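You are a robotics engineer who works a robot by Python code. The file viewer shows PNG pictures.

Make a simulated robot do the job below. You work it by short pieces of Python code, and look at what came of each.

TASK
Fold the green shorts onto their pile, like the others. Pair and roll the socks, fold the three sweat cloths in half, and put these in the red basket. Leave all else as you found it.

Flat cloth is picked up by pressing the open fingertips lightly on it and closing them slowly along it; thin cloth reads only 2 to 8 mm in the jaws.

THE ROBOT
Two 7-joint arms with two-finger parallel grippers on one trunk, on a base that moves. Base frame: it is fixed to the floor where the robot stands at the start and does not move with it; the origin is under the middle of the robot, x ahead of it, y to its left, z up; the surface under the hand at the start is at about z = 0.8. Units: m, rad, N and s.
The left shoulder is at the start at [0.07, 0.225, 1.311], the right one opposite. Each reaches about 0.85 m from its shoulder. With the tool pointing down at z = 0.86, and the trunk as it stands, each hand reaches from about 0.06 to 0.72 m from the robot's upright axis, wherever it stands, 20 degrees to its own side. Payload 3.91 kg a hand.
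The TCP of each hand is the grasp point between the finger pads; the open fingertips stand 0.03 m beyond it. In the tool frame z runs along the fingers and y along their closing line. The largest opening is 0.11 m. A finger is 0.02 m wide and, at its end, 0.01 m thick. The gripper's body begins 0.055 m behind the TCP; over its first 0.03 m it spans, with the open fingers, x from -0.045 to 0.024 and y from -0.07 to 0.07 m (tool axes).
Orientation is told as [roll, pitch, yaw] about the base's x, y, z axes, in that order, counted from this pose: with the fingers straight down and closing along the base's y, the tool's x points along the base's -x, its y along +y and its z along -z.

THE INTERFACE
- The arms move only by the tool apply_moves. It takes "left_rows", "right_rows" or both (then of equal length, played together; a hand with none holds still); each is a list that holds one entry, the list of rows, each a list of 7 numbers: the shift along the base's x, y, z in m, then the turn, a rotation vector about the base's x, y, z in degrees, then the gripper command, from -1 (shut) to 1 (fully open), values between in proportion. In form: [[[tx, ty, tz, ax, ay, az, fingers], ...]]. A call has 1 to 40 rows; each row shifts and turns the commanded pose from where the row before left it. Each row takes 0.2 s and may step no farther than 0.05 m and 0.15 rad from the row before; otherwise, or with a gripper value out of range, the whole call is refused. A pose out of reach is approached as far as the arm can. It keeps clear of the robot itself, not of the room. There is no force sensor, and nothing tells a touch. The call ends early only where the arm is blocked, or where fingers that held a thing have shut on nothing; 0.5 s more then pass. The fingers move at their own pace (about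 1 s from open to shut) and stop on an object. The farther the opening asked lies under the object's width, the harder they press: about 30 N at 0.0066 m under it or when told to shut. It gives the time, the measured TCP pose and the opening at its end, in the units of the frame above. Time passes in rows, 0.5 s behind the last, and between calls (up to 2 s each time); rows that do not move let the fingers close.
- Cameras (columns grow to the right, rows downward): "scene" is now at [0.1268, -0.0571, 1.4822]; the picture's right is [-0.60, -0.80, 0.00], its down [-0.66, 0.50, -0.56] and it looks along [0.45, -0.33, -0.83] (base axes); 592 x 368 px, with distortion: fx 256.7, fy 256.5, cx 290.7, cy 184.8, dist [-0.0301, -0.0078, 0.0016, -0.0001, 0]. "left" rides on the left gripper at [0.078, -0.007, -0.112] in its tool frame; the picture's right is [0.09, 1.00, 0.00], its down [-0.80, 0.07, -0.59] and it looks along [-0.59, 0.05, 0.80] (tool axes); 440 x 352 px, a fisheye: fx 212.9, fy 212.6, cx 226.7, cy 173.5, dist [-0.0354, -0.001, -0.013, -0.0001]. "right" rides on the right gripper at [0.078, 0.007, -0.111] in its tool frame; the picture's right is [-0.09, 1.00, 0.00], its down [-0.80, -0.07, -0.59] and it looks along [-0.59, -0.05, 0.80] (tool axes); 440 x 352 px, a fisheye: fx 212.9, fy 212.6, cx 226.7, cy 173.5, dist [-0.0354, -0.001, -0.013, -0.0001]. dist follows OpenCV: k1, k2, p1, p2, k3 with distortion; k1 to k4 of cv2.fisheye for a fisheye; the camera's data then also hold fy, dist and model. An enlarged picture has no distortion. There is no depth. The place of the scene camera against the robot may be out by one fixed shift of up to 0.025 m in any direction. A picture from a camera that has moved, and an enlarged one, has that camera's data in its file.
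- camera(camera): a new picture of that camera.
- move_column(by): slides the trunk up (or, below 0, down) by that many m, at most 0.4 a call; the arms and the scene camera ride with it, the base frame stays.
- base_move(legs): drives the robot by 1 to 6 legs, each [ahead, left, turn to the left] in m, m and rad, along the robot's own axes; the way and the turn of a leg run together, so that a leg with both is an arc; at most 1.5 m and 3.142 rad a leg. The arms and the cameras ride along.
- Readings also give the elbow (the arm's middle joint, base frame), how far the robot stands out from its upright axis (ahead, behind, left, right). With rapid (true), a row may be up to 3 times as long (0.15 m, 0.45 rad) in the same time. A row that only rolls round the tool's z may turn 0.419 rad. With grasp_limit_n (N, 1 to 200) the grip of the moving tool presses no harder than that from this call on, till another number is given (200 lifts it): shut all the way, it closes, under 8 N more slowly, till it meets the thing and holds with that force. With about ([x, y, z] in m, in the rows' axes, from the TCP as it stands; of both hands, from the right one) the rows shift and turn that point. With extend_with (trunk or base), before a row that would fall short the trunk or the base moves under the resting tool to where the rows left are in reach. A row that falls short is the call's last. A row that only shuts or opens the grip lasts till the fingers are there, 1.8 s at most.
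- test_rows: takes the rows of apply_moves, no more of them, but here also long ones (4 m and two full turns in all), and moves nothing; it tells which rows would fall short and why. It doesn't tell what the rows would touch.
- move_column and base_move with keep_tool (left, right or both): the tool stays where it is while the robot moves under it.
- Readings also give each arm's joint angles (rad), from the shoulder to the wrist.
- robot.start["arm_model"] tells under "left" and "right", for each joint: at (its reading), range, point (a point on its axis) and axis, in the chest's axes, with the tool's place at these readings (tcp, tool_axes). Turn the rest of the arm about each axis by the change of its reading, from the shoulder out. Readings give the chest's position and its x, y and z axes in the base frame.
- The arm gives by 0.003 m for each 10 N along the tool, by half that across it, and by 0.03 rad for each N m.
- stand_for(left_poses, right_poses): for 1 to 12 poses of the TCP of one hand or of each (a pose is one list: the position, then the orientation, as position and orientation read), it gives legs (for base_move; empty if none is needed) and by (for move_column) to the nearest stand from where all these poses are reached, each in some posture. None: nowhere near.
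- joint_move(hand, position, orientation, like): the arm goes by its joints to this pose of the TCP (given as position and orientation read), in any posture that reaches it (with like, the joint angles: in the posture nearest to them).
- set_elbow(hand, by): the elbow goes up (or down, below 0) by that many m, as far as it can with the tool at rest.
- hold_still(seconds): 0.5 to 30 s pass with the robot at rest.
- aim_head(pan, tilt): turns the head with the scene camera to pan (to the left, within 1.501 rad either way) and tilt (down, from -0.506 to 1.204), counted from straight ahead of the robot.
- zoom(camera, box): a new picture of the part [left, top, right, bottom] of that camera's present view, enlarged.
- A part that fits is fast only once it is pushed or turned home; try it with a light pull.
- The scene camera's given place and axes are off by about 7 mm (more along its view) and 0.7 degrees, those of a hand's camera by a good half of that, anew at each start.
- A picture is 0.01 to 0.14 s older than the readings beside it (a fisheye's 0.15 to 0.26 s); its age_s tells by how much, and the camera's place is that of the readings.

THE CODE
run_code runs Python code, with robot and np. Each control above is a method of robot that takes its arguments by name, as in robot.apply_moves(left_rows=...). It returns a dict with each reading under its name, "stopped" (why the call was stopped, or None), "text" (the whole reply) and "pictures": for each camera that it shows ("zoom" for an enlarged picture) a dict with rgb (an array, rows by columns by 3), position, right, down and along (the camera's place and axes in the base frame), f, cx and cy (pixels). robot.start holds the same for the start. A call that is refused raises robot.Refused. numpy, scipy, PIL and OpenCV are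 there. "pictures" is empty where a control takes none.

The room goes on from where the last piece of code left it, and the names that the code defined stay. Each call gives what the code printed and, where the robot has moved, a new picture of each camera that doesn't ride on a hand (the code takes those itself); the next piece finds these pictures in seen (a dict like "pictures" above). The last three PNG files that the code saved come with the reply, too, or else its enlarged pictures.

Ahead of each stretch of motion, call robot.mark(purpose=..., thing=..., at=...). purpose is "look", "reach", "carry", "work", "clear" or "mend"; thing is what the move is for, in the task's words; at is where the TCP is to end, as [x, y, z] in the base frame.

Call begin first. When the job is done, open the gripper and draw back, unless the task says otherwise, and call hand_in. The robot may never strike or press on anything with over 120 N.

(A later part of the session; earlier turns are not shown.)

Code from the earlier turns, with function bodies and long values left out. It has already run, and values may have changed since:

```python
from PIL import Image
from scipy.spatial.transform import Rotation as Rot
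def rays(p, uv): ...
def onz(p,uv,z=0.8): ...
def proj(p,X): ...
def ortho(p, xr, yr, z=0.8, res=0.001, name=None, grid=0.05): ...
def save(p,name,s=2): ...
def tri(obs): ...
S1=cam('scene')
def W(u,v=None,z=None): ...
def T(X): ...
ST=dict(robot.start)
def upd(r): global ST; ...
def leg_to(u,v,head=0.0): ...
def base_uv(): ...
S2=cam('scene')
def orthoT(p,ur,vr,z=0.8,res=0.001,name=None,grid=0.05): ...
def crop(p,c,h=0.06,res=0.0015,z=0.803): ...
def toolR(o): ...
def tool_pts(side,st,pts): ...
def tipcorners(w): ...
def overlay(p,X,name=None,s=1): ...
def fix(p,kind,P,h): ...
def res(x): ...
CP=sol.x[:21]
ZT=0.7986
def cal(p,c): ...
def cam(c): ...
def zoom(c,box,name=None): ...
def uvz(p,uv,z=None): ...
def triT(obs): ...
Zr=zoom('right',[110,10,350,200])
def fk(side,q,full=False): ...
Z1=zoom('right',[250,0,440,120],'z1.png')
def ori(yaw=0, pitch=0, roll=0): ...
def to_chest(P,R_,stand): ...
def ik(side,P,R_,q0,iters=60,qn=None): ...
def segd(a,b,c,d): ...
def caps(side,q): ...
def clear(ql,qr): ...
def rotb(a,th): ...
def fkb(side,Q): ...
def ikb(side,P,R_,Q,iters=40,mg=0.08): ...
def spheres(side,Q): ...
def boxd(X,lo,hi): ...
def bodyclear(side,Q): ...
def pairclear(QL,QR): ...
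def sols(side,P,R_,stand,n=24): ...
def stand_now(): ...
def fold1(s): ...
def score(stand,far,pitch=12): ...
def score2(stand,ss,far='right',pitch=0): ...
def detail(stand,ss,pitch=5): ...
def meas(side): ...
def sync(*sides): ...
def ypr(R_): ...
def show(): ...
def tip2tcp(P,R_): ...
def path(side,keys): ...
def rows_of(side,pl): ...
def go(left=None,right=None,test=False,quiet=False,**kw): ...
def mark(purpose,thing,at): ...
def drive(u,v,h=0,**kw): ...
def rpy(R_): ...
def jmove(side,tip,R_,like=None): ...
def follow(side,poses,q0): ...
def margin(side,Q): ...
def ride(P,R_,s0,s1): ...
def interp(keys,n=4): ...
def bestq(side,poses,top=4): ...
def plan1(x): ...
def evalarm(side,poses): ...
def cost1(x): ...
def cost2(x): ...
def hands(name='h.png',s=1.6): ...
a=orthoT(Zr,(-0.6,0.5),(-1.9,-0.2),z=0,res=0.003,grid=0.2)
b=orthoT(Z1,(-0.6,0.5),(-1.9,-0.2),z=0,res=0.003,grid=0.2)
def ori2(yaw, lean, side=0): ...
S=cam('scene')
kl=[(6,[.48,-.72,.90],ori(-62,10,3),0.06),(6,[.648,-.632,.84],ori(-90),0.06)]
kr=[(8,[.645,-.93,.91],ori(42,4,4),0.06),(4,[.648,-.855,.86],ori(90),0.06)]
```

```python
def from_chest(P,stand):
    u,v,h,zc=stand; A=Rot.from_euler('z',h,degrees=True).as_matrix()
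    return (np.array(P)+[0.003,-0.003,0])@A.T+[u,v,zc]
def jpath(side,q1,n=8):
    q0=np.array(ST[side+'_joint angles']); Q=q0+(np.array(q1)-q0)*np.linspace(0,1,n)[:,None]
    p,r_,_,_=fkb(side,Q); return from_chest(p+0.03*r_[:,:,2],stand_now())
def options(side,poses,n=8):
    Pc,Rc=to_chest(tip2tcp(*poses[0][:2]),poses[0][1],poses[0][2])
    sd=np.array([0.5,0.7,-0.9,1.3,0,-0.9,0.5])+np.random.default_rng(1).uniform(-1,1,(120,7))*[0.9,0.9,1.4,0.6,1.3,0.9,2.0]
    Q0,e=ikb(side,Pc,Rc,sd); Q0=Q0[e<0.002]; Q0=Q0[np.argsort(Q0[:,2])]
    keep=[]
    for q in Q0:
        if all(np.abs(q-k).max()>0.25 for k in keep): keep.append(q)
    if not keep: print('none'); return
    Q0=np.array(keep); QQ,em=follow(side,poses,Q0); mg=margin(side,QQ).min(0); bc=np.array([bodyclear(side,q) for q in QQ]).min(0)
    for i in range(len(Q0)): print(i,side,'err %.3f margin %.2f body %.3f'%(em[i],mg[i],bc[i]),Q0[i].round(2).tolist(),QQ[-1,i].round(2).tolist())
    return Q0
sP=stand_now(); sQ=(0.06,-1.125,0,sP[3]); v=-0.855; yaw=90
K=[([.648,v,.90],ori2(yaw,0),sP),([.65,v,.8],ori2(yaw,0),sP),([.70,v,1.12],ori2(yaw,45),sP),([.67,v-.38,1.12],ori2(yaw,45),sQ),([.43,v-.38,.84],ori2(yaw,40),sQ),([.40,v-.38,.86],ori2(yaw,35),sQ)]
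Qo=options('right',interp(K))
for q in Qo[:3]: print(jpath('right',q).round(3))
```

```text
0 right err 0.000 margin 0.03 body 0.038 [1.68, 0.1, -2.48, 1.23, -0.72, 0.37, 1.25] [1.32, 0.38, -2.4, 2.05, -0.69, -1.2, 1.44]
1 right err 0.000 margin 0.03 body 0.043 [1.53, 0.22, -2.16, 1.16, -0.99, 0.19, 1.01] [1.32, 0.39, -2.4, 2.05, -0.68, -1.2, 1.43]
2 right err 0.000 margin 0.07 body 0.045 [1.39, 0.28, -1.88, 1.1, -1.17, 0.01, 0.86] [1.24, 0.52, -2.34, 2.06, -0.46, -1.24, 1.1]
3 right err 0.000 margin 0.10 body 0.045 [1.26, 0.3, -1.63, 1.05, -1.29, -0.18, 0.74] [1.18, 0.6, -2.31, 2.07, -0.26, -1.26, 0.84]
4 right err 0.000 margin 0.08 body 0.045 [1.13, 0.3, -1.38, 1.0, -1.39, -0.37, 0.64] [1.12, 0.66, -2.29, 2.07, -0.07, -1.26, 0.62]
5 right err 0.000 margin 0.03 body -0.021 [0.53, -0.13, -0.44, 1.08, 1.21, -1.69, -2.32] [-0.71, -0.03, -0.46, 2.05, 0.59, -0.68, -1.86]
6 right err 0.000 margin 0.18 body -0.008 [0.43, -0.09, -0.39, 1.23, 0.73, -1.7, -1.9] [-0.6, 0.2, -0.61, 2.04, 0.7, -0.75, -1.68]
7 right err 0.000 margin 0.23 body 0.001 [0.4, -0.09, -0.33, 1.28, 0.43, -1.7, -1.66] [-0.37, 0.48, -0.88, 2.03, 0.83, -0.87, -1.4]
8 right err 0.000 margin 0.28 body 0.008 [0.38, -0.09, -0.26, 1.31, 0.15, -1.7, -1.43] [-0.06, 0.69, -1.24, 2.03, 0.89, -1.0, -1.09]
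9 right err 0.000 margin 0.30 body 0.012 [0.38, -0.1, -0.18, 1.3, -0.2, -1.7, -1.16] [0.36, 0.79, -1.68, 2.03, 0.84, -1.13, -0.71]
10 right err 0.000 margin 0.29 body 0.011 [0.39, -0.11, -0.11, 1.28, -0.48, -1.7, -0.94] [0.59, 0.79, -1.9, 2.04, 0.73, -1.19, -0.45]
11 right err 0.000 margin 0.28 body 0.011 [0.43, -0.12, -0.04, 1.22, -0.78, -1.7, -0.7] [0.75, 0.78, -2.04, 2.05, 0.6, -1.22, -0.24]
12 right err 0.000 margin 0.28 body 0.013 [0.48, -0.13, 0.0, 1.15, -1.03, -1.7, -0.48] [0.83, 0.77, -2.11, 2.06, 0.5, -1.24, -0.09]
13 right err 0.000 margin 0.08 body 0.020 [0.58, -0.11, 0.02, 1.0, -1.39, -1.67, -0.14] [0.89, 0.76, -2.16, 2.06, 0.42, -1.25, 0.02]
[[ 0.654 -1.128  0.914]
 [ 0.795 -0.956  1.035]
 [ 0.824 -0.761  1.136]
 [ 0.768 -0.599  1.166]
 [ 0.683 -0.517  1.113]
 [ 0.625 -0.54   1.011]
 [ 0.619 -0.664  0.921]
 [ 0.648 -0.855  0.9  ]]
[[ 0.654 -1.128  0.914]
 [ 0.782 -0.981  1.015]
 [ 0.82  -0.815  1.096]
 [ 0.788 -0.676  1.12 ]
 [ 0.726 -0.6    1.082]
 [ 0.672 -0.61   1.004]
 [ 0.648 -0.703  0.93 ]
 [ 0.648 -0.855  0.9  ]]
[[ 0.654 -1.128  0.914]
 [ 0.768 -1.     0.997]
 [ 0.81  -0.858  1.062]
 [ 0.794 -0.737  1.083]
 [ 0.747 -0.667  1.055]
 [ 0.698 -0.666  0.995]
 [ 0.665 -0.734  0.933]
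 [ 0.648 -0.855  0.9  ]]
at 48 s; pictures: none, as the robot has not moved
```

```python
def ori3(yaw,lean,side=0):
    return Rot.from_euler('y',-lean,degrees=True).as_matrix()@Rot.from_euler('x',side,degrees=True).as_matrix()@ori(yaw)
for side,v,yaw,sl in(('right',-0.855,90,12),('left',-0.632,-90,-12)):
    K=[([.648,v,.90],ori3(yaw,0,sl),sP),([.65,v,.8],ori3(yaw,0,sl),sP),([.70,v,1.12],ori3(yaw,45,sl),sP),([.67,v-.38,1.12],ori3(yaw,45,sl),sQ),([.43,v-.38,.84],ori3(yaw,40,sl),sQ),([.40,v-.38,.86],ori3(yaw,35,sl),sQ)]
    Qo=options(side,interp(K))
    P,R_=meas(side); QQ,em=follow(side,interp([(P+.03*R_[:,2],R_,sP)]+K,6),ST[side+'_joint angles']); print(em,[round(bodyclear(side,q)[0],3) for q in QQ[::2]]); print(QQ[::6,0].round(2))
kl=[(6,[.48,-.72,.90],ori3(-65,10,-2),0.06),(6,[.648,-.632,.84],ori3(-90,0,-12),0.06)]
kr=[(12,[.645,-.93,.91],ori3(42,4,12),0.06),(6,[.648,-.855,.86],ori3(90,0,12),0.06)]
go(left=kl,right=kr,test=True)
```

```text
0 right err 0.000 margin 0.03 body 0.054 [1.68, 0.26, -2.49, 1.3, -0.51, 0.39, 1.21] [1.19, 0.74, -2.51, 2.09, 0.45, -0.96, 0.23]
1 right err 0.000 margin 0.03 body 0.059 [1.53, 0.37, -2.17, 1.25, -0.79, 0.27, 0.98] [1.19, 0.74, -2.51, 2.09, 0.45, -0.96, 0.23]
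2 right err 0.000 margin 0.06 body 0.061 [1.4, 0.43, -1.91, 1.2, -0.98, 0.14, 0.82] [1.17, 0.76, -2.48, 2.09, 0.45, -0.96, 0.21]
3 right err 0.000 margin 0.31 body 0.061 [1.25, 0.45, -1.64, 1.16, -1.13, -0.01, 0.68] [0.94, 0.88, -2.23, 2.09, 0.45, -0.92, -0.01]
4 right err 0.000 margin 0.21 body 0.060 [1.11, 0.44, -1.36, 1.11, -1.25, -0.19, 0.56] [0.69, 0.96, -1.96, 2.09, 0.44, -0.89, -0.18]
5 right err 0.000 margin 0.10 body 0.057 [0.96, 0.4, -1.07, 1.06, -1.36, -0.4, 0.45] [0.43, 0.98, -1.68, 2.09, 0.42, -0.86, -0.32]
6 right err 0.000 margin 0.03 body -0.040 [0.42, -0.2, -0.14, 1.23, 0.89, -1.67, -2.24] [-0.81, -0.37, -0.03, 2.1, -0.15, -0.73, -1.83]
7 right err 0.000 margin 0.03 body -0.040 [0.52, -0.24, -0.14, 1.08, 1.32, -1.65, -2.65] [-0.81, -0.37, -0.03, 2.1, -0.15, -0.73, -1.83]
8 right err 0.000 margin 0.03 body -0.040 [0.38, -0.2, -0.1, 1.29, 0.61, -1.67, -2.01] [-0.81, -0.37, -0.03, 2.1, -0.15, -0.73, -1.83]
9 right err 0.000 margin 0.03 body -0.040 [0.35, -0.21, -0.04, 1.33, 0.32, -1.67, -1.77] [-0.81, -0.37, -0.03, 2.1, -0.15, -0.73, -1.83]
10 right err 0.000 margin 0.18 body -0.006 [0.34, -0.22, 0.06, 1.34, -0.12, -1.67, -1.43] [-0.74, 0.11, -0.26, 2.1, 0.03, -0.72, -1.43]
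11 right err 0.000 margin 0.18 body -0.006 [0.35, -0.22, 0.12, 1.32, -0.37, -1.67, -1.23] [-0.64, 0.4, -0.43, 2.1, 0.14, -0.73, -1.17]
12 right err 0.000 margin 0.18 body -0.005 [0.38, -0.22, 0.18, 1.29, -0.63, -1.67, -1.02] [-0.51, 0.61, -0.61, 2.1, 0.22, -0.75, -0.97]
13 right err 0.000 margin 0.18 body -0.003 [0.42, -0.22, 0.23, 1.23, -0.89, -1.67, -0.8] [-0.39, 0.73, -0.76, 2.09, 0.27, -0.77, -0.84]
14 right err 0.000 margin 0.09 body 0.013 [0.54, -0.16, 0.27, 1.06, -1.37, -1.63, -0.34] [-0.27, 0.82, -0.9, 2.09, 0.31, -0.78, -0.74]
[0.] [np.float64(0.043), np.float64(0.03), np.float64(0.019), np.float64(0.016), np.float64(0.029), np.float64(0.034), np.float64(0.037), np.float64(0.039), np.float64(0.039), np.float64(0.043), np.float64(0.064), np.float64(0.1), np.float64(0.102), np.float64(0.111), np.float64(0.105), np.float64(0.097)]
[[ 0.32  0.06  0.53  1.41 -0.68 -1.51  1.  ]
 [ 0.55 -0.15  0.26  1.03 -1.42 -1.62 -0.29]
 [ 0.54  0.05 -0.17  0.81 -0.94 -1.14 -0.54]
 [ 0.37  0.1  -0.08  1.9  -1.19 -1.29 -0.28]
 [-0.16  0.76 -0.82  2.05  0.21 -0.78 -0.72]
 [-0.26  0.8  -0.9   2.07  0.32 -0.76 -0.75]]
0 left err 0.000 margin 0.03 body 0.062 [1.68, 0.29, -2.49, 1.31, -0.53, 0.4, 1.17] [1.19, 0.76, -2.51, 2.09, 0.46, -0.96, 0.22]
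1 left err 0.000 margin 0.03 body 0.067 [1.55, 0.39, -2.19, 1.26, -0.79, 0.29, 0.96] [1.19, 0.76, -2.51, 2.09, 0.46, -0.96, 0.22]
2 left err 0.000 margin 0.06 body 0.069 [1.41, 0.45, -1.93, 1.21, -0.97, 0.16, 0.8] [1.17, 0.78, -2.49, 2.09, 0.46, -0.95, 0.19]
3 left err 0.000 margin 0.32 body 0.069 [1.26, 0.47, -1.65, 1.16, -1.13, 0.0, 0.66] [0.94, 0.91, -2.22, 2.09, 0.45, -0.91, -0.02]
4 left err 0.000 margin 0.22 body 0.068 [1.12, 0.46, -1.39, 1.11, -1.25, -0.16, 0.54] [0.7, 0.97, -1.97, 2.09, 0.44, -0.88, -0.17]
5 left err 0.000 margin 0.11 body 0.066 [0.99, 0.43, -1.12, 1.07, -1.35, -0.36, 0.44] [0.45, 1.0, -1.7, 2.09, 0.41, -0.85, -0.31]
6 left err 0.000 margin 0.03 body -0.039 [0.52, -0.2, -0.14, 1.09, 1.31, -1.67, -2.66] [-0.81, -0.37, -0.02, 2.1, -0.17, -0.74, -1.82]
7 left err 0.000 margin 0.03 body -0.039 [0.42, -0.18, -0.12, 1.24, 0.87, -1.69, -2.26] [-0.81, -0.37, -0.02, 2.1, -0.17, -0.74, -1.82]
8 left err 0.000 margin 0.03 body -0.039 [0.38, -0.18, -0.08, 1.29, 0.6, -1.69, -2.03] [-0.81, -0.37, -0.02, 2.1, -0.17, -0.74, -1.82]
9 left err 0.000 margin 0.03 body -0.041 [0.35, -0.19, -0.01, 1.34, 0.25, -1.68, -1.75] [-0.81, -0.37, -0.01, 2.1, -0.17, -0.74, -1.83]
10 left err 0.000 margin 0.20 body 0.002 [0.34, -0.21, 0.09, 1.34, -0.14, -1.68, -1.45] [-0.75, 0.09, -0.23, 2.1, 0.0, -0.72, -1.44]
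11 left err 0.000 margin 0.19 body 0.001 [0.37, -0.21, 0.17, 1.31, -0.46, -1.68, -1.2] [-0.62, 0.45, -0.45, 2.1, 0.14, -0.74, -1.12]
12 left err 0.000 margin 0.19 body 0.002 [0.4, -0.21, 0.23, 1.27, -0.73, -1.69, -0.98] [-0.49, 0.65, -0.63, 2.1, 0.22, -0.75, -0.93]
13 left err 0.000 margin 0.21 body 0.009 [0.48, -0.19, 0.3, 1.16, -1.13, -1.68, -0.63] [-0.35, 0.78, -0.8, 2.1, 0.28, -0.77, -0.79]
[0.] [np.float64(0.034), np.float64(0.057), np.float64(0.004), np.float64(0.001), np.float64(0.009), np.float64(0.015), np.float64(0.021), np.float64(0.013), np.float64(0.008), np.float64(0.01), np.float64(0.031), np.float64(0.068), np.float64(0.085), np.float64(0.087), np.float64(0.088), np.float64(0.09)]
[[ 0.37  0.11 -1.73  1.8   0.36 -1.57  0.56]
 [ 0.37 -0.21  0.18  1.31 -0.52 -1.69 -1.15]
 [ 0.41 -0.1   0.07  0.97 -0.45 -1.36 -1.16]
 [ 0.22 -0.15  0.02  1.98 -0.59 -1.4  -1.09]
 [-0.45  0.44 -0.44  2.05  0.09 -0.75 -1.09]
 [-0.59  0.48 -0.48  2.08  0.16 -0.72 -1.1 ]]
left_rows 18 max step 0.045 m 0.080 rad
right_rows 18 max step 0.018 m 0.138 rad
right hand would fall short: row 9, 10, 11, 12, 13 (row 9: the arm would meet the robot's body; short by 0.012 m and 0.105 rad; another posture of the arm reaches the last pose; with extend_with the robot looks for a place from which the rows are in reach)
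at 48 s; pictures: scene
```

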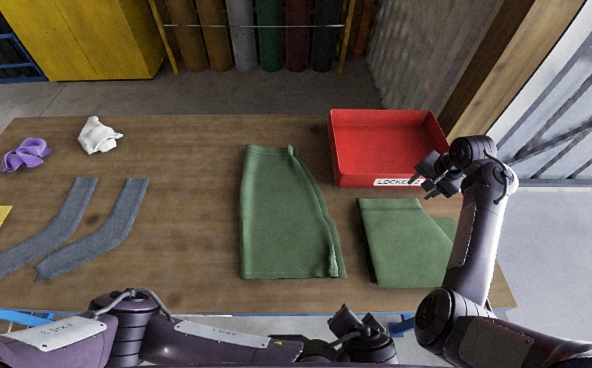

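```python
QRo=[1.2,0.45,-1.55,1.14,-1.17,-0.07,0.64]; QLo=[1.21,0.47,-1.56,1.14,-1.17,-0.05,0.62]
print(jpath('left',QLo).round(3))
mark('reach','green shorts',[0.648,-0.86,0.91])
jmove('right',[.648,-.855,.88],ori3(90,0,12),like=QRo)
mark('reach','green shorts',[0.648,-0.63,0.91])
jmove('left',[.648,-.632,.88],ori3(-90,0,-12),like=QLo)
La,Ra=hands(); S=cam('scene')
a=orthoT(La,(0.5,0.8),(-0.95,-0.55),z=ZT+0.008,res=0.0007); b=orthoT(Ra,(0.5,0.8),(-0.95,-0.55),z=ZT+0.008,res=0.0007); Image.fromarray(np.hstack([a,b])).save('a.png')
```

```text
[[ 0.313 -0.895  0.892]
 [ 0.39  -0.897  0.868]
 [ 0.457 -0.887  0.847]
 [ 0.516 -0.86   0.83 ]
 [ 0.567 -0.816  0.822]
 [ 0.608 -0.758  0.829]
 [ 0.635 -0.694  0.855]
 [ 0.648 -0.634  0.9  ]]
left tcp [ 0.3058 -0.8905  0.9176] tip [ 0.3158 -0.894   0.8895] ypr [-49.1  18.1  10. ] w 0.0505 err [-0.0002 -0.0002  0.0001] q [0.39, 0.11, -1.75, 1.81, 0.36, -1.58, 0.58]
right tcp [ 0.6485 -0.8615  0.9091] tip [ 0.6485 -0.8553  0.8798] ypr [90. 12.  0.] w 0.0502 err [0. 0. 0.] q [1.16, 0.44, -1.53, 1.12, -1.15, -0.1, 0.61]
stand [ 0.102 -0.752  0.314  1.364] t 52.0
left tcp [ 0.6482 -0.6256  0.909 ] tip [ 0.6483 -0.6319  0.8797] ypr [-90.   12.2   0.1] w 0.0505 err [0. 0. 0.] q [1.16, 0.48, -1.53, 1.14, -1.14, -0.09, 0.59]
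right tcp [ 0.6484 -0.8601  0.9093] tip [ 0.6484 -0.8539  0.88  ] ypr [90. 12.  0.] w 0.0502 err [-0.0001  0.0014  0.0002] q [1.16, 0.44, -1.53, 1.13, -1.15, -0.1, 0.61]
stand [ 0.102 -0.752  0.314  1.364] t 55.1
at 55 s; pictures: scene, h.png, a.png
```

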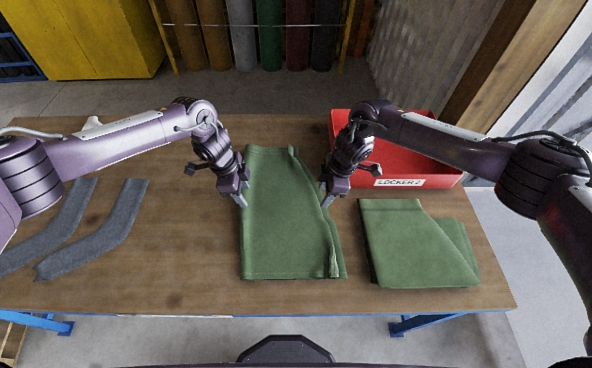

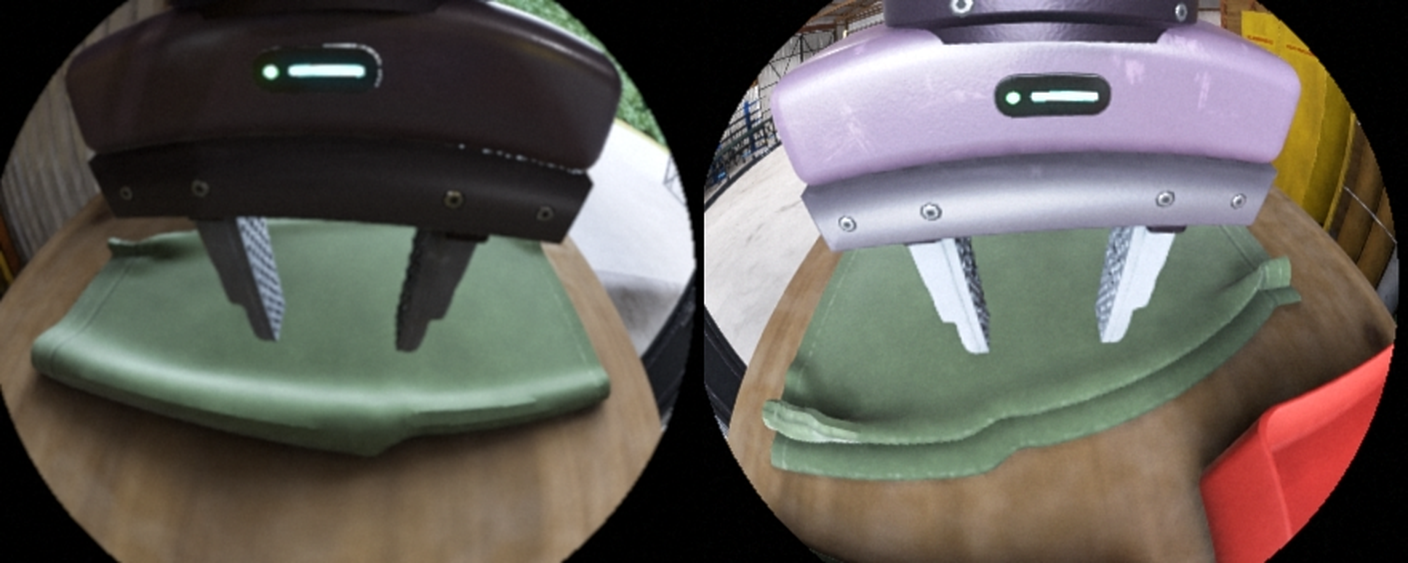

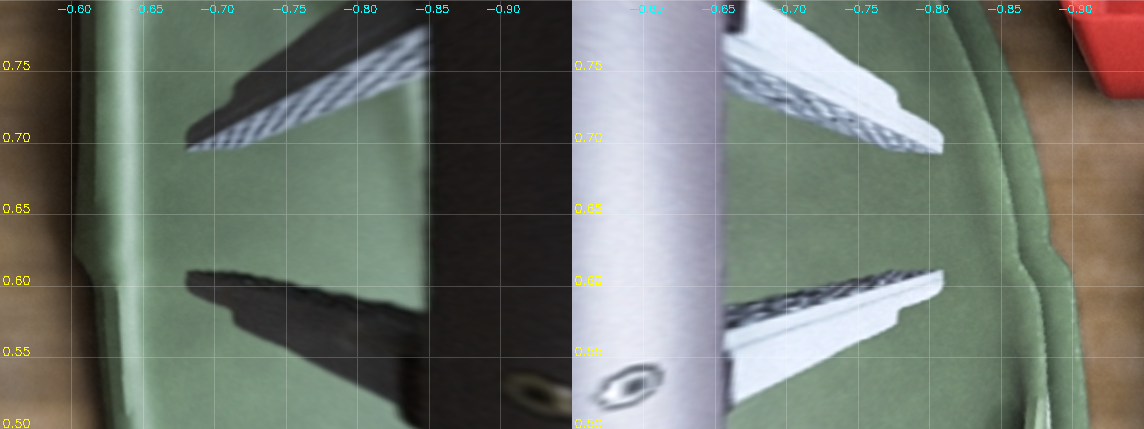

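```python
mark('reach','green shorts',[0.648,-0.858,0.832])
go(left=[(5,[.648,-.63,.815],None,0.062),(3,[.648,-.63,.802],None,None)],right=[(5,[.648,-.852,.815],None,0.062),(3,[.648,-.852,.8015],None,None)])
La,Ra=hands('h0.png')
go(left=[(8,None,None,0.016),(1,None,None,0),(1,None,None,0)],right=[(8,None,None,0.016),(1,None,None,0),(1,None,None,0)])
La,Ra=hands()
```

```text
left tcp [ 0.648  -0.6242  0.8349] tip [ 0.648  -0.6306  0.8056] ypr [-89.9  12.3   0. ] w 0.0624 err [ 0.0001 -0.0005  0.0036] q [1.06, 0.35, -1.59, 0.87, -1.01, -0.04, 0.46]
right tcp [ 0.6475 -0.8569  0.8348] tip [ 0.6475 -0.8507  0.8055] ypr [90. 12.  0.] w 0.062 err [-0.0005  0.0013  0.004 ] q [1.06, 0.31, -1.59, 0.86, -1.01, -0.06, 0.48]
stand [ 0.102 -0.752  0.314  1.365] t 57.0
left tcp [ 0.649  -0.6249  0.8354] tip [ 0.6492 -0.6313  0.8061] ypr [-90.   12.4   0.4] w 0.0083 err [ 0.001  -0.0012  0.0041] q [1.06, 0.35, -1.58, 0.88, -1.0, -0.05, 0.46]
right tcp [ 0.6477 -0.8562  0.8349] tip [ 0.6476 -0.8498  0.8056] ypr [90.  12.3  0.1] w 0.0089 err [-0.0003  0.002   0.0041] q [1.06, 0.31, -1.59, 0.86, -1.01, -0.06, 0.48]
stand [ 0.102 -0.752  0.314  1.364] t 64.9
at 65 s; pictures: scene, h0.png, h.png
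```

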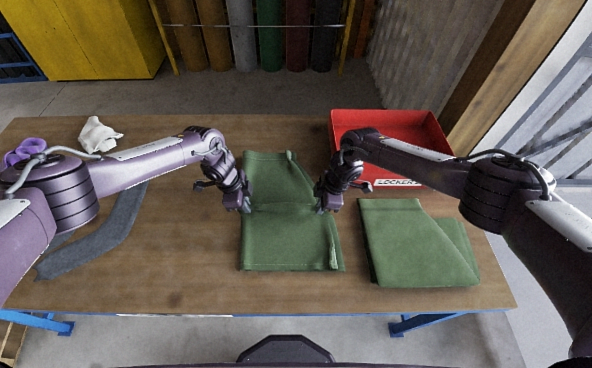

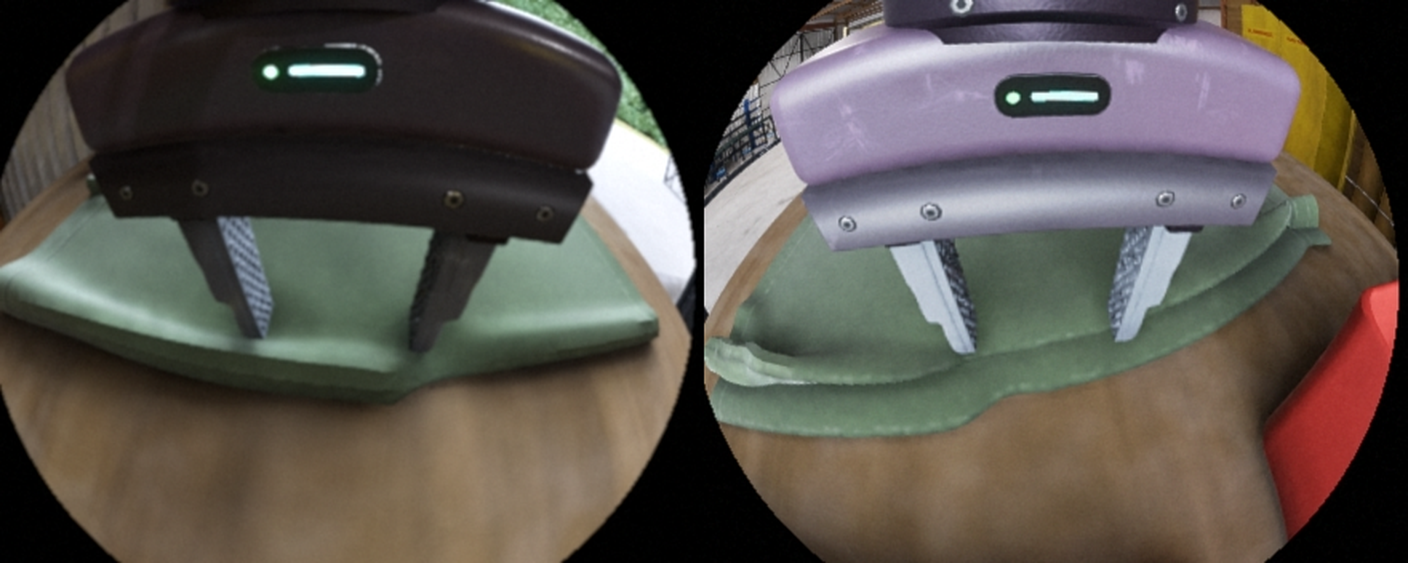

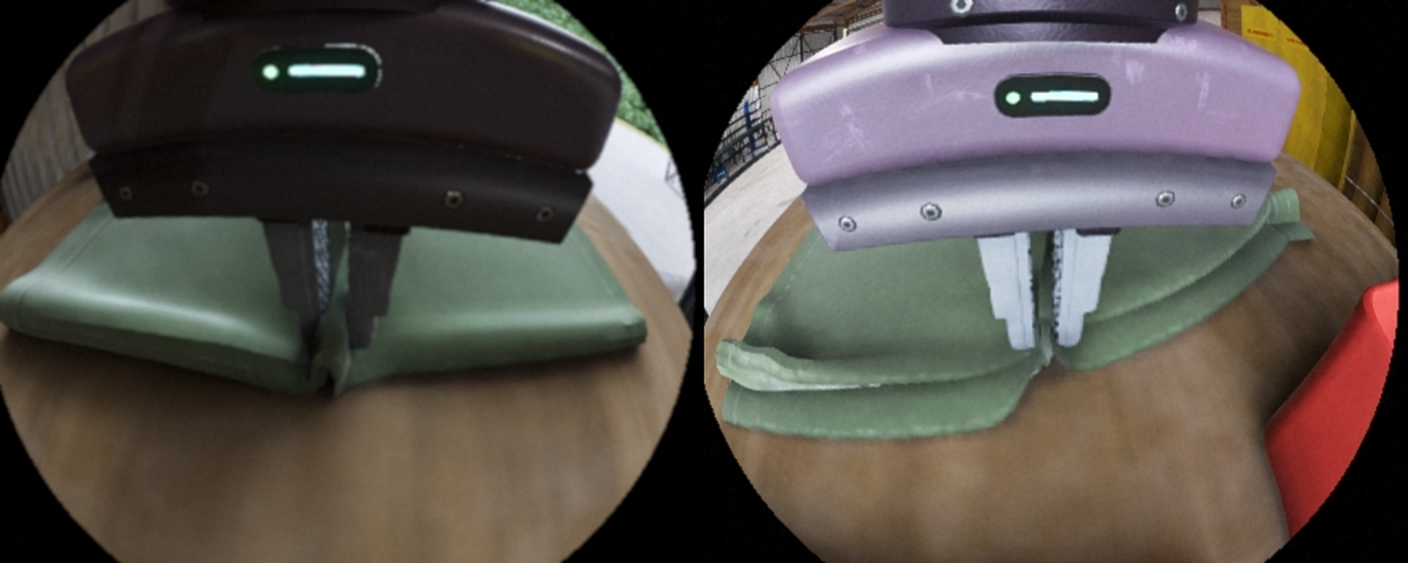

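```python
mark('carry','green shorts',[0.65,-0.858,1.12])
kl=[(3,[.648,-.63,.85],None,None),(8,[.66,-.63,1.095],ori3(-90,30,-12),None)]
kr=[(3,[.648,-.852,.85],None,None),(8,[.66,-.852,1.095],ori3(90,30,12),None)]
go(left=kl,right=kr)
La,Ra=hands(); S=cam('scene'); zoom('scene',[200,100,400,260],'z1.png');
```

```text
left tcp [ 0.6447 -0.6241  1.1205] tip [ 0.6593 -0.6303  1.095 ] ypr [-96.   10.3  30.4] w 0.0083 err [-0.0006 -0.0004  0.0001] q [1.36, 0.85, -1.36, 1.93, -1.19, -0.44, 0.88]
right tcp [ 0.6441 -0.8578  1.1207] tip [ 0.6587 -0.8515  1.0952] ypr [ 96.   10.5 -30.3] w 0.0079 err [-0.0012  0.0004  0.0003] q [1.36, 0.8, -1.36, 1.92, -1.21, -0.46, 0.92]
stand [ 0.102 -0.752  0.314  1.364] t 68.3
at 70 s; pictures: scene, h.png, z1.png
```

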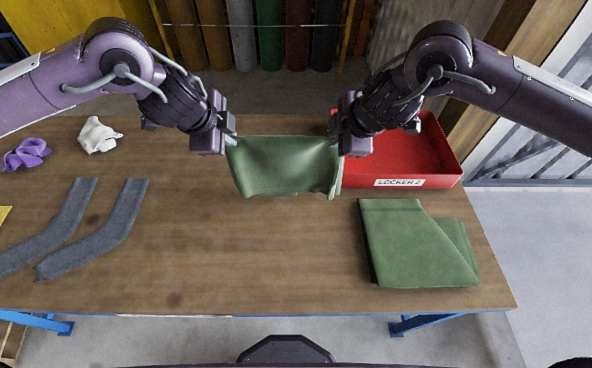

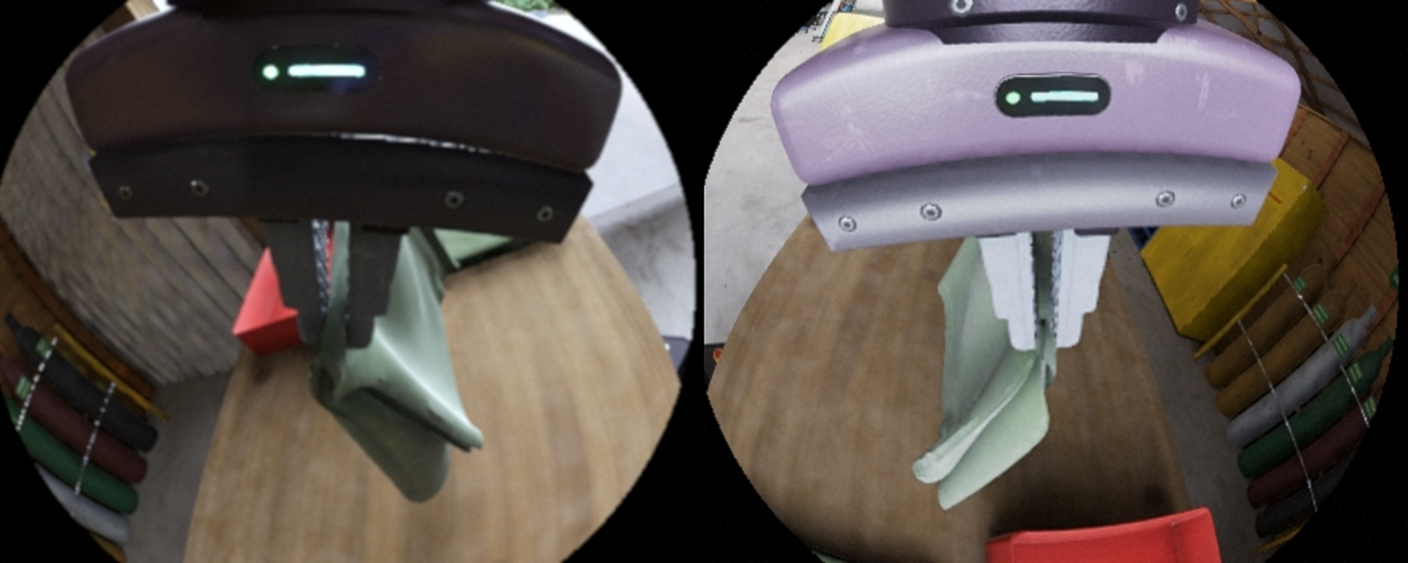

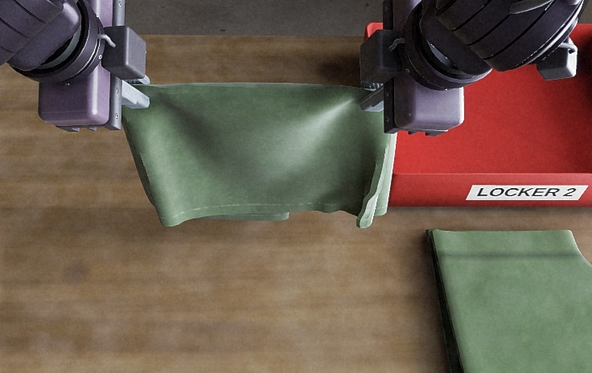

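```python
mark('carry','green shorts',[0.62,-1.23,1.12])
drive(0.075,-1.132,0.3)
robot.hold_still(seconds=0.5)
La,Ra=hands(); S=cam('scene'); Zs=zoom('scene',[200,100,400,300],'z1.png')
save(La,'l.png',2.5)
```

```text
left tcp [ 0.6176 -1.0117  1.1203] tip [ 0.6322 -1.0178  1.0948] ypr [-95.9  10.2  30.3] w 0.0083 err [0. 0. 0.] q [1.36, 0.84, -1.36, 1.93, -1.19, -0.44, 0.88]
right tcp [ 0.617  -1.2454  1.1204] tip [ 0.6316 -1.2391  1.0949] ypr [ 96.1  10.5 -30.3] w 0.0079 err [0. 0. 0.] q [1.36, 0.8, -1.36, 1.92, -1.21, -0.46, 0.92]
stand [ 0.075 -1.136  0.372  1.364] t 72.9
at 74 s; pictures: scene, h.png, z1.png, l.png
```

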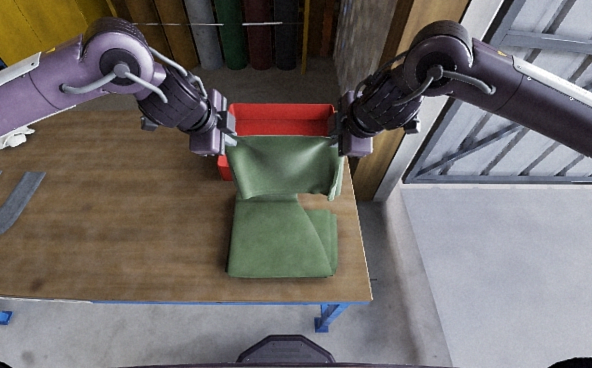

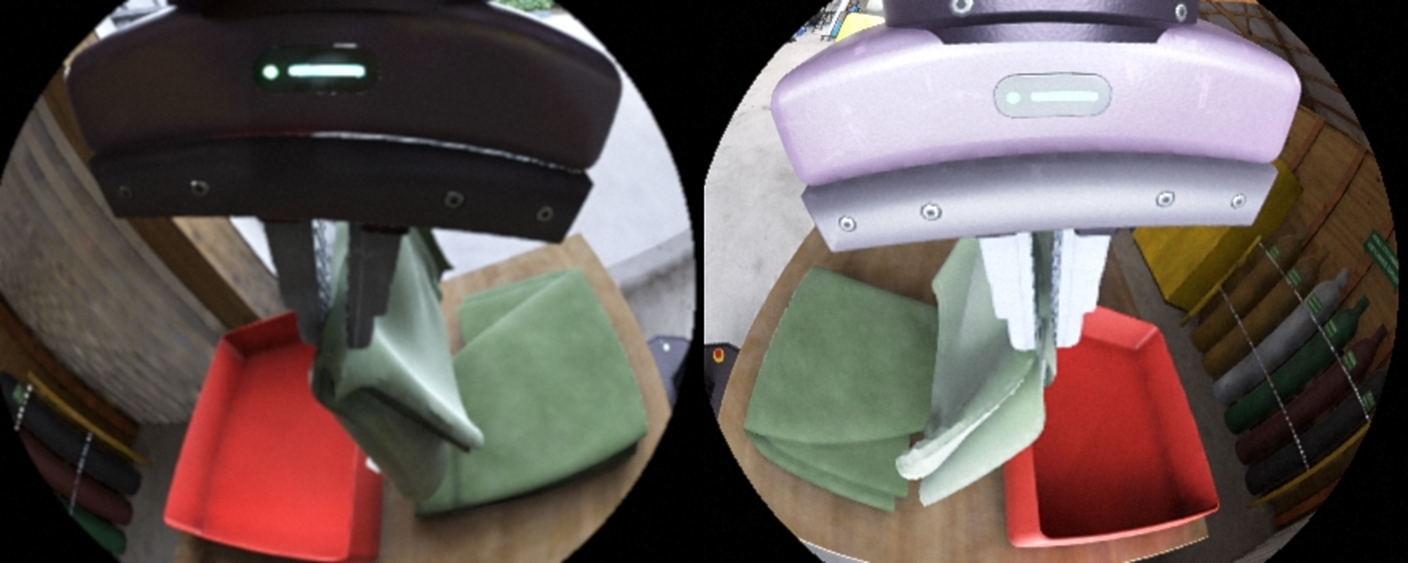

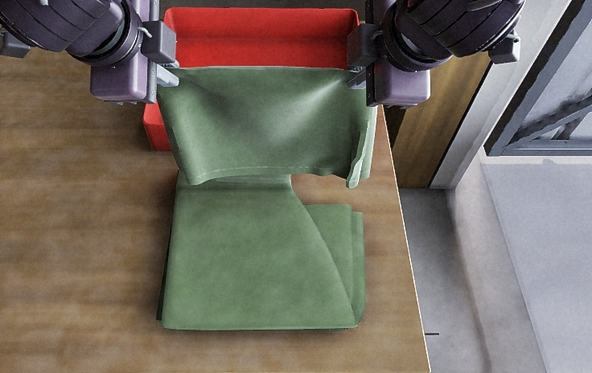

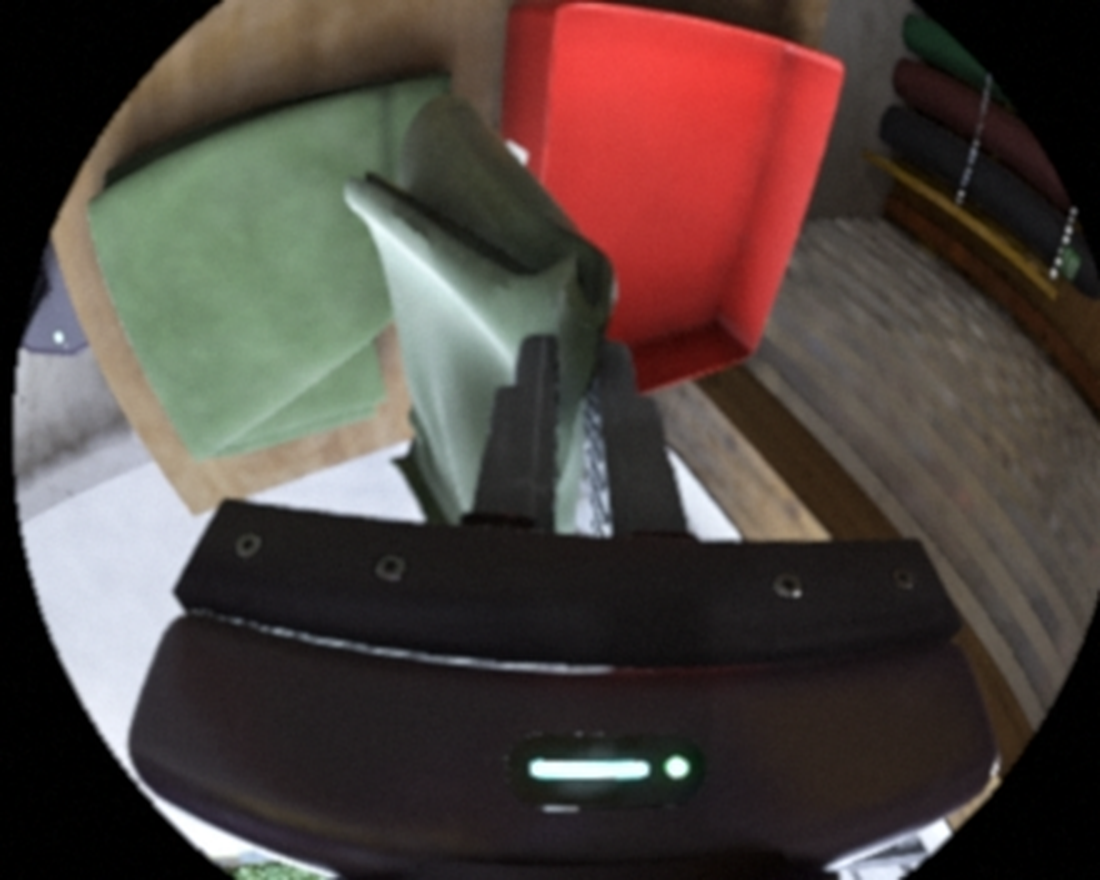

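```python
def hp(side,x,y,s=1.6):
    if side=='right': x-=440*s
    return (439.5-x/s,351.5-y/s)
print('hemL',triT([(La,(348/2.5,187/2.5)),(Zs,(190,184))]))
print('hemR',triT([(Ra,hp('right',900,470)),(Zs,(351,186))]))
print('hemR low',triT([(Ra,hp('right',924,504)),(Zs,(366,179))]))
for z in(0.85,0.86,0.87): print('waistL',uvz(La,[(440/2.5,97/2.5)],z), uvz(Zs,[(190,178),(290,176)],z))
print('pile',uvz(Zs,[(162,326),(358,325)],0.825),uvz(La,[(90/2.5,207/2.5),(448/2.5,78/2.5)],0.825))
```

```text
hemL (array([ 0.596 , -1.02  ,  0.9099]), [0.0034, 0.0034])
hemR (array([ 0.5976, -1.2584,  0.8989]), [0.0012, 0.0012])
hemR low (array([ 0.6219, -1.2848,  0.8836]), [0.0007, 0.0007])
waistL [[ 0.6695 -0.9914  0.85  ]] [[ 0.6424 -1.0045  0.85  ]
 [ 0.6479 -1.1682  0.85  ]]
waistL [[ 0.6666 -0.9892  0.86  ]] [[ 0.6359 -1.0066  0.86  ]
 [ 0.6413 -1.1678  0.86  ]]
waistL [[ 0.6636 -0.9871  0.87  ]] [[ 0.6294 -1.0086  0.87  ]
 [ 0.6347 -1.1673  0.87  ]]
pile [[ 0.4122 -0.9869  0.825 ]
 [ 0.4146 -1.2613  0.825 ]] [[ 0.4127 -0.9957  0.825 ]
 [ 0.6825 -0.9824  0.825 ]]
at 74 s; pictures: none, as the robot has not moved
```

```python
mark('carry','green shorts',[0.42,-1.24,0.865])
prof=[(4,.685,1.07,30),(2,.672,1.04,32),(3,.605,1.023,35),(3,.555,.982,39),(3,.498,.914,44),(4,.44,.848,48)]
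kl=[(n,[u,-1.011,z],ori3(-90,l,-12),None) for n,u,z,l in prof]
kr=[(n,[u,-1.236,z],ori3(90,l,12),None) for n,u,z,l in prof]
go(left=kl,right=kr)
La,Ra=hands(); S=cam('scene'); Zs=zoom('scene',[200,150,380,320],'z1.png'); orthoT(Zs,(0.33,0.8),(-1.38,-0.88),z=0.84,res=0.0007,name='a.png');
```

```text
left tcp [ 0.4175 -1.0039  0.8681] tip [ 0.4394 -1.0103  0.8486] ypr [-99.3   8.2  49. ] w 0.0079 err [-0.0007  0.0009  0.0005] q [0.67, 0.86, -2.13, 1.92, 0.93, -0.72, -0.45]
right tcp [ 0.4179 -1.2411  0.868 ] tip [ 0.4397 -1.2347  0.8484] ypr [ 99.2   8.2 -48.7] w 0.0076 err [-0.0003  0.0012  0.0004] q [0.69, 0.76, -2.16, 1.9, 0.98, -0.8, -0.46]
stand [ 0.075 -1.136  0.372  1.364] t 78.1
at 78 s; pictures: scene, h.png, z1.png, a.png
```

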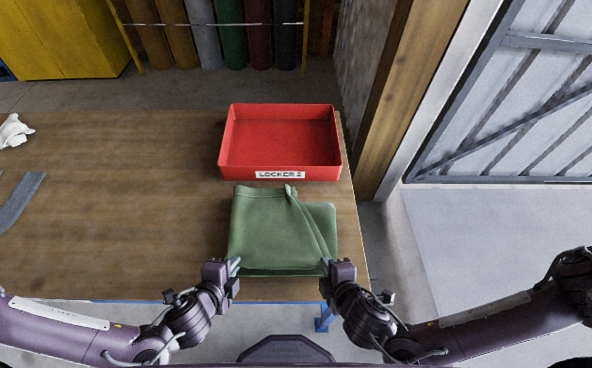

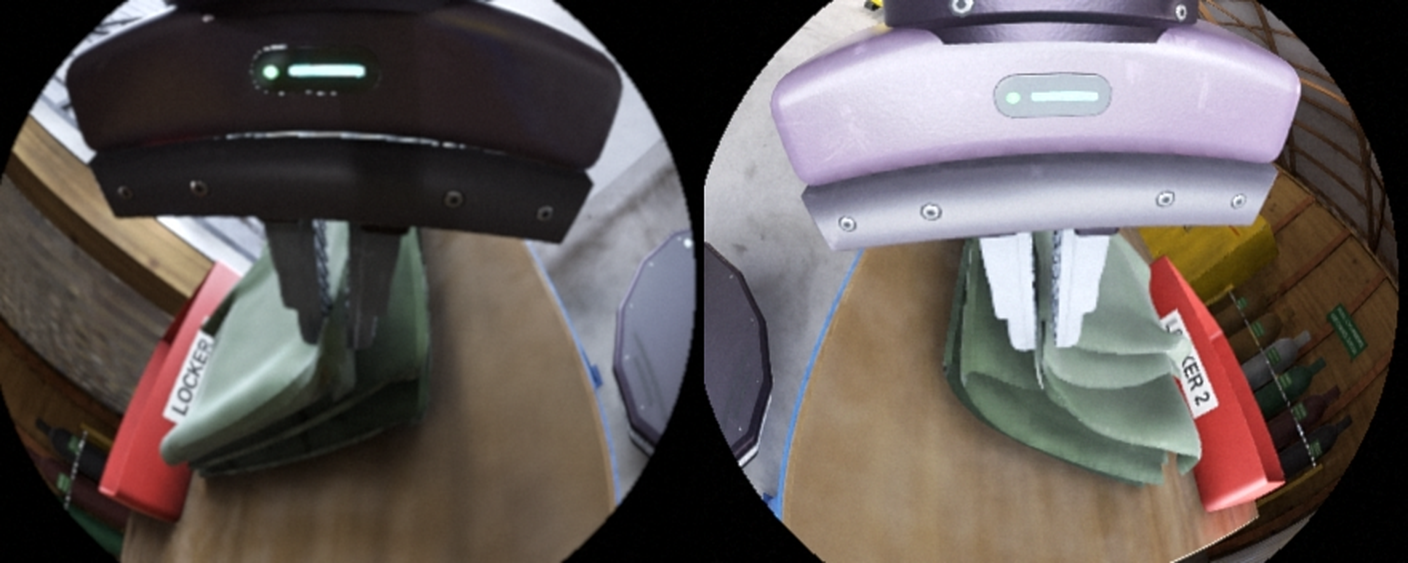

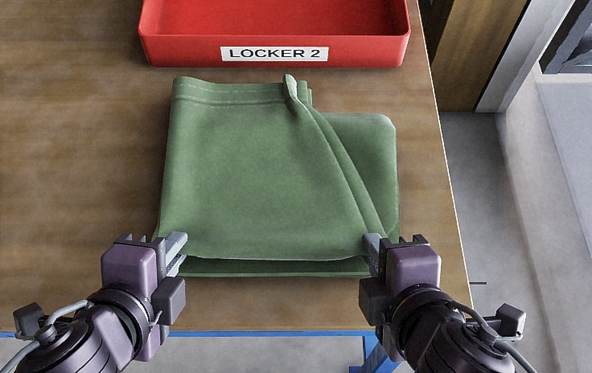

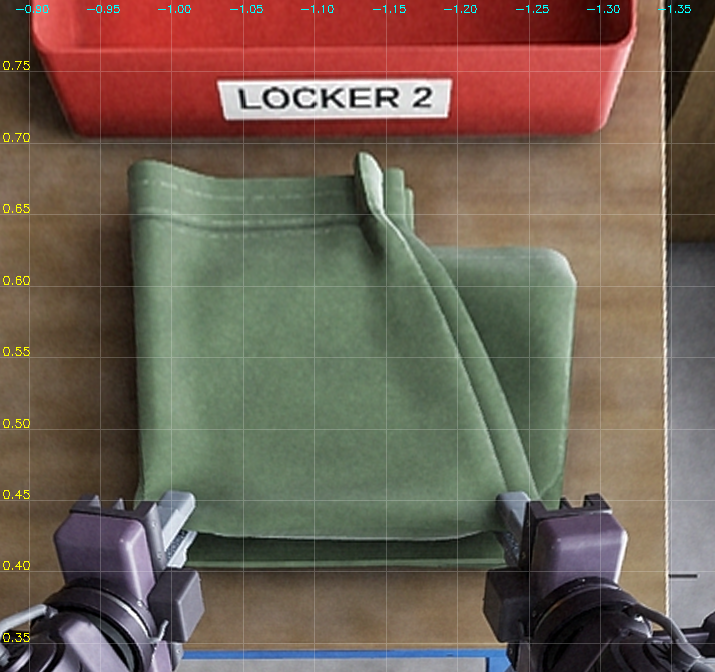

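```python
mark('clear','green shorts',[0.36,-1.26,0.95])
kl=[(1,[.435,-1.011,.848],None,0),(2,[.434,-1.011,.849],None,0.03),(4,[.395,-1.006,.858],None,None),(4,[.39,-.98,.93],ori3(-80,30,-12),0.05)]
kr=[(1,[.435,-1.236,.848],None,0),(2,[.434,-1.236,.849],None,0.03),(4,[.395,-1.241,.858],None,None),(4,[.39,-1.27,.93],ori3(80,30,12),0.05)]
go(left=kl,right=kr)
La,Ra=hands(); S=cam('scene'); Zs=zoom('scene',[200,150,380,320],'z1.png'); orthoT(Zs,(0.33,0.8),(-1.38,-0.88),z=0.84,res=0.0007,name='a.png');
```

```text
left tcp [ 0.3752 -0.9726  0.9556] tip [ 0.3898 -0.9789  0.9302] ypr [-87.1  15.5  28.6] w 0.0505 err [-0.0002  0.0012  0.0002] q [0.8, 1.31, -1.9, 2.4, 0.1, -0.86, 0.17]
right tcp [ 0.3761 -1.2755  0.9549] tip [ 0.3907 -1.2693  0.9295] ypr [ 87.1  15.2 -28.5] w 0.0495 err [ 0.0008  0.0007 -0.0005] q [0.72, 1.21, -1.81, 2.38, 0.09, -0.96, 0.18]
stand [ 0.075 -1.136  0.372  1.365] t 82.4
at 82 s; pictures: scene, h.png, z1.png, a.png
```

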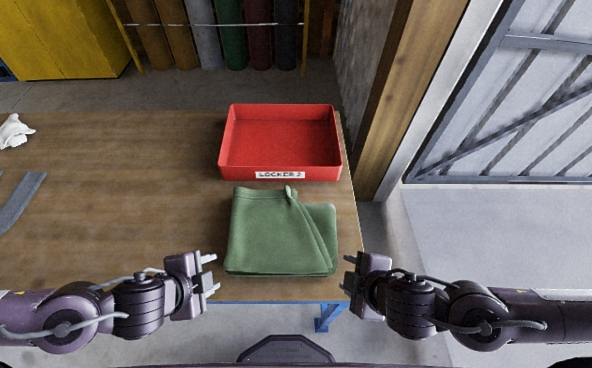

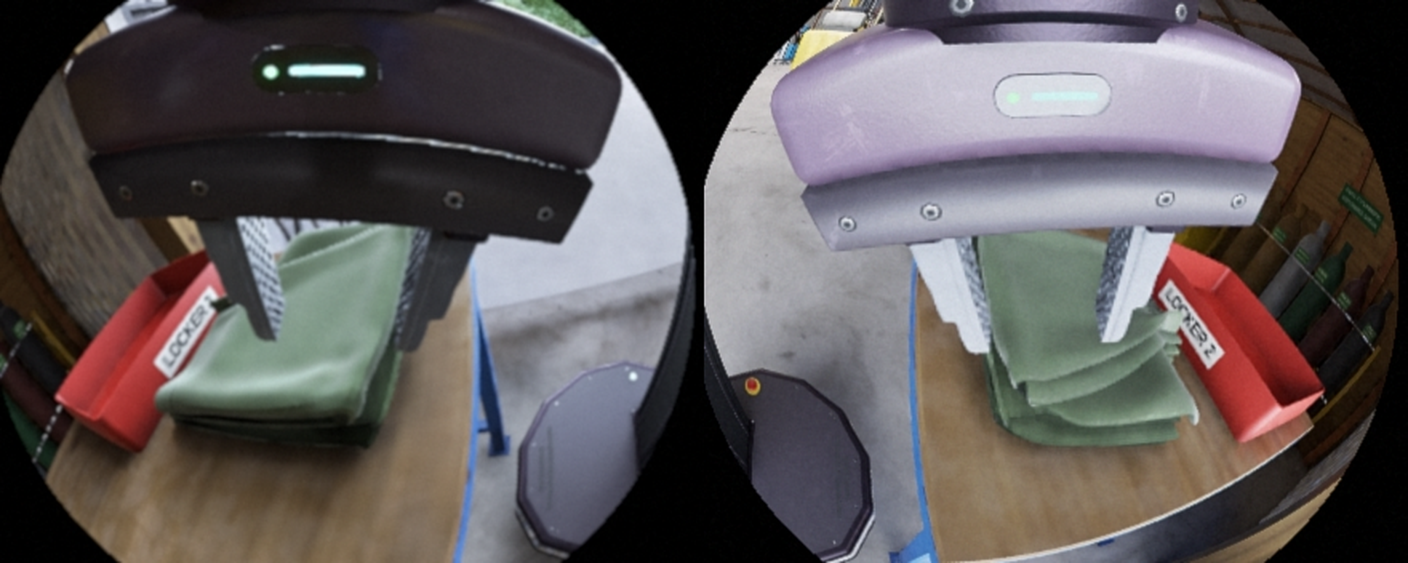

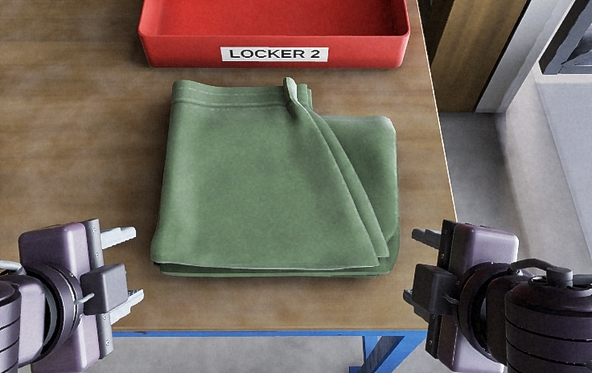

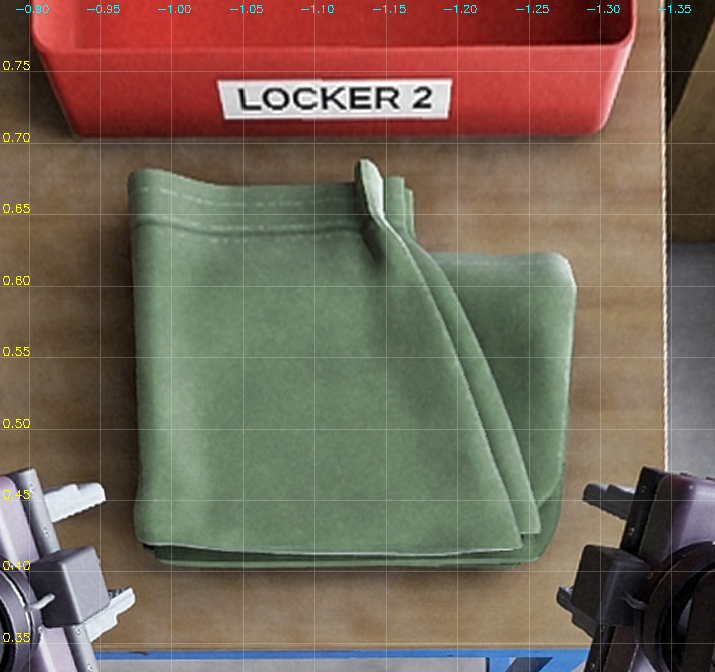

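```python
Zc=zoom('scene',[260,175,340,225],'z1.png')
Zh=zoom('right',[110,110,190,190],'z2.png')
S1c=fix(S1,'S',CP,0.0); 
a=orthoT(fix(S2,'S',CP,-0.292),(0.35,0.85),(-0.35,0.2),z=0.803,res=0.0008); b=orthoT(S1c,(0.35,0.85),(-0.35,0.2),z=0.803,res=0.0008); Image.fromarray(np.hstack([a,b])).save('a.png')
```

```text
at 82 s; pictures: z1.png, z2.png, a.png
```

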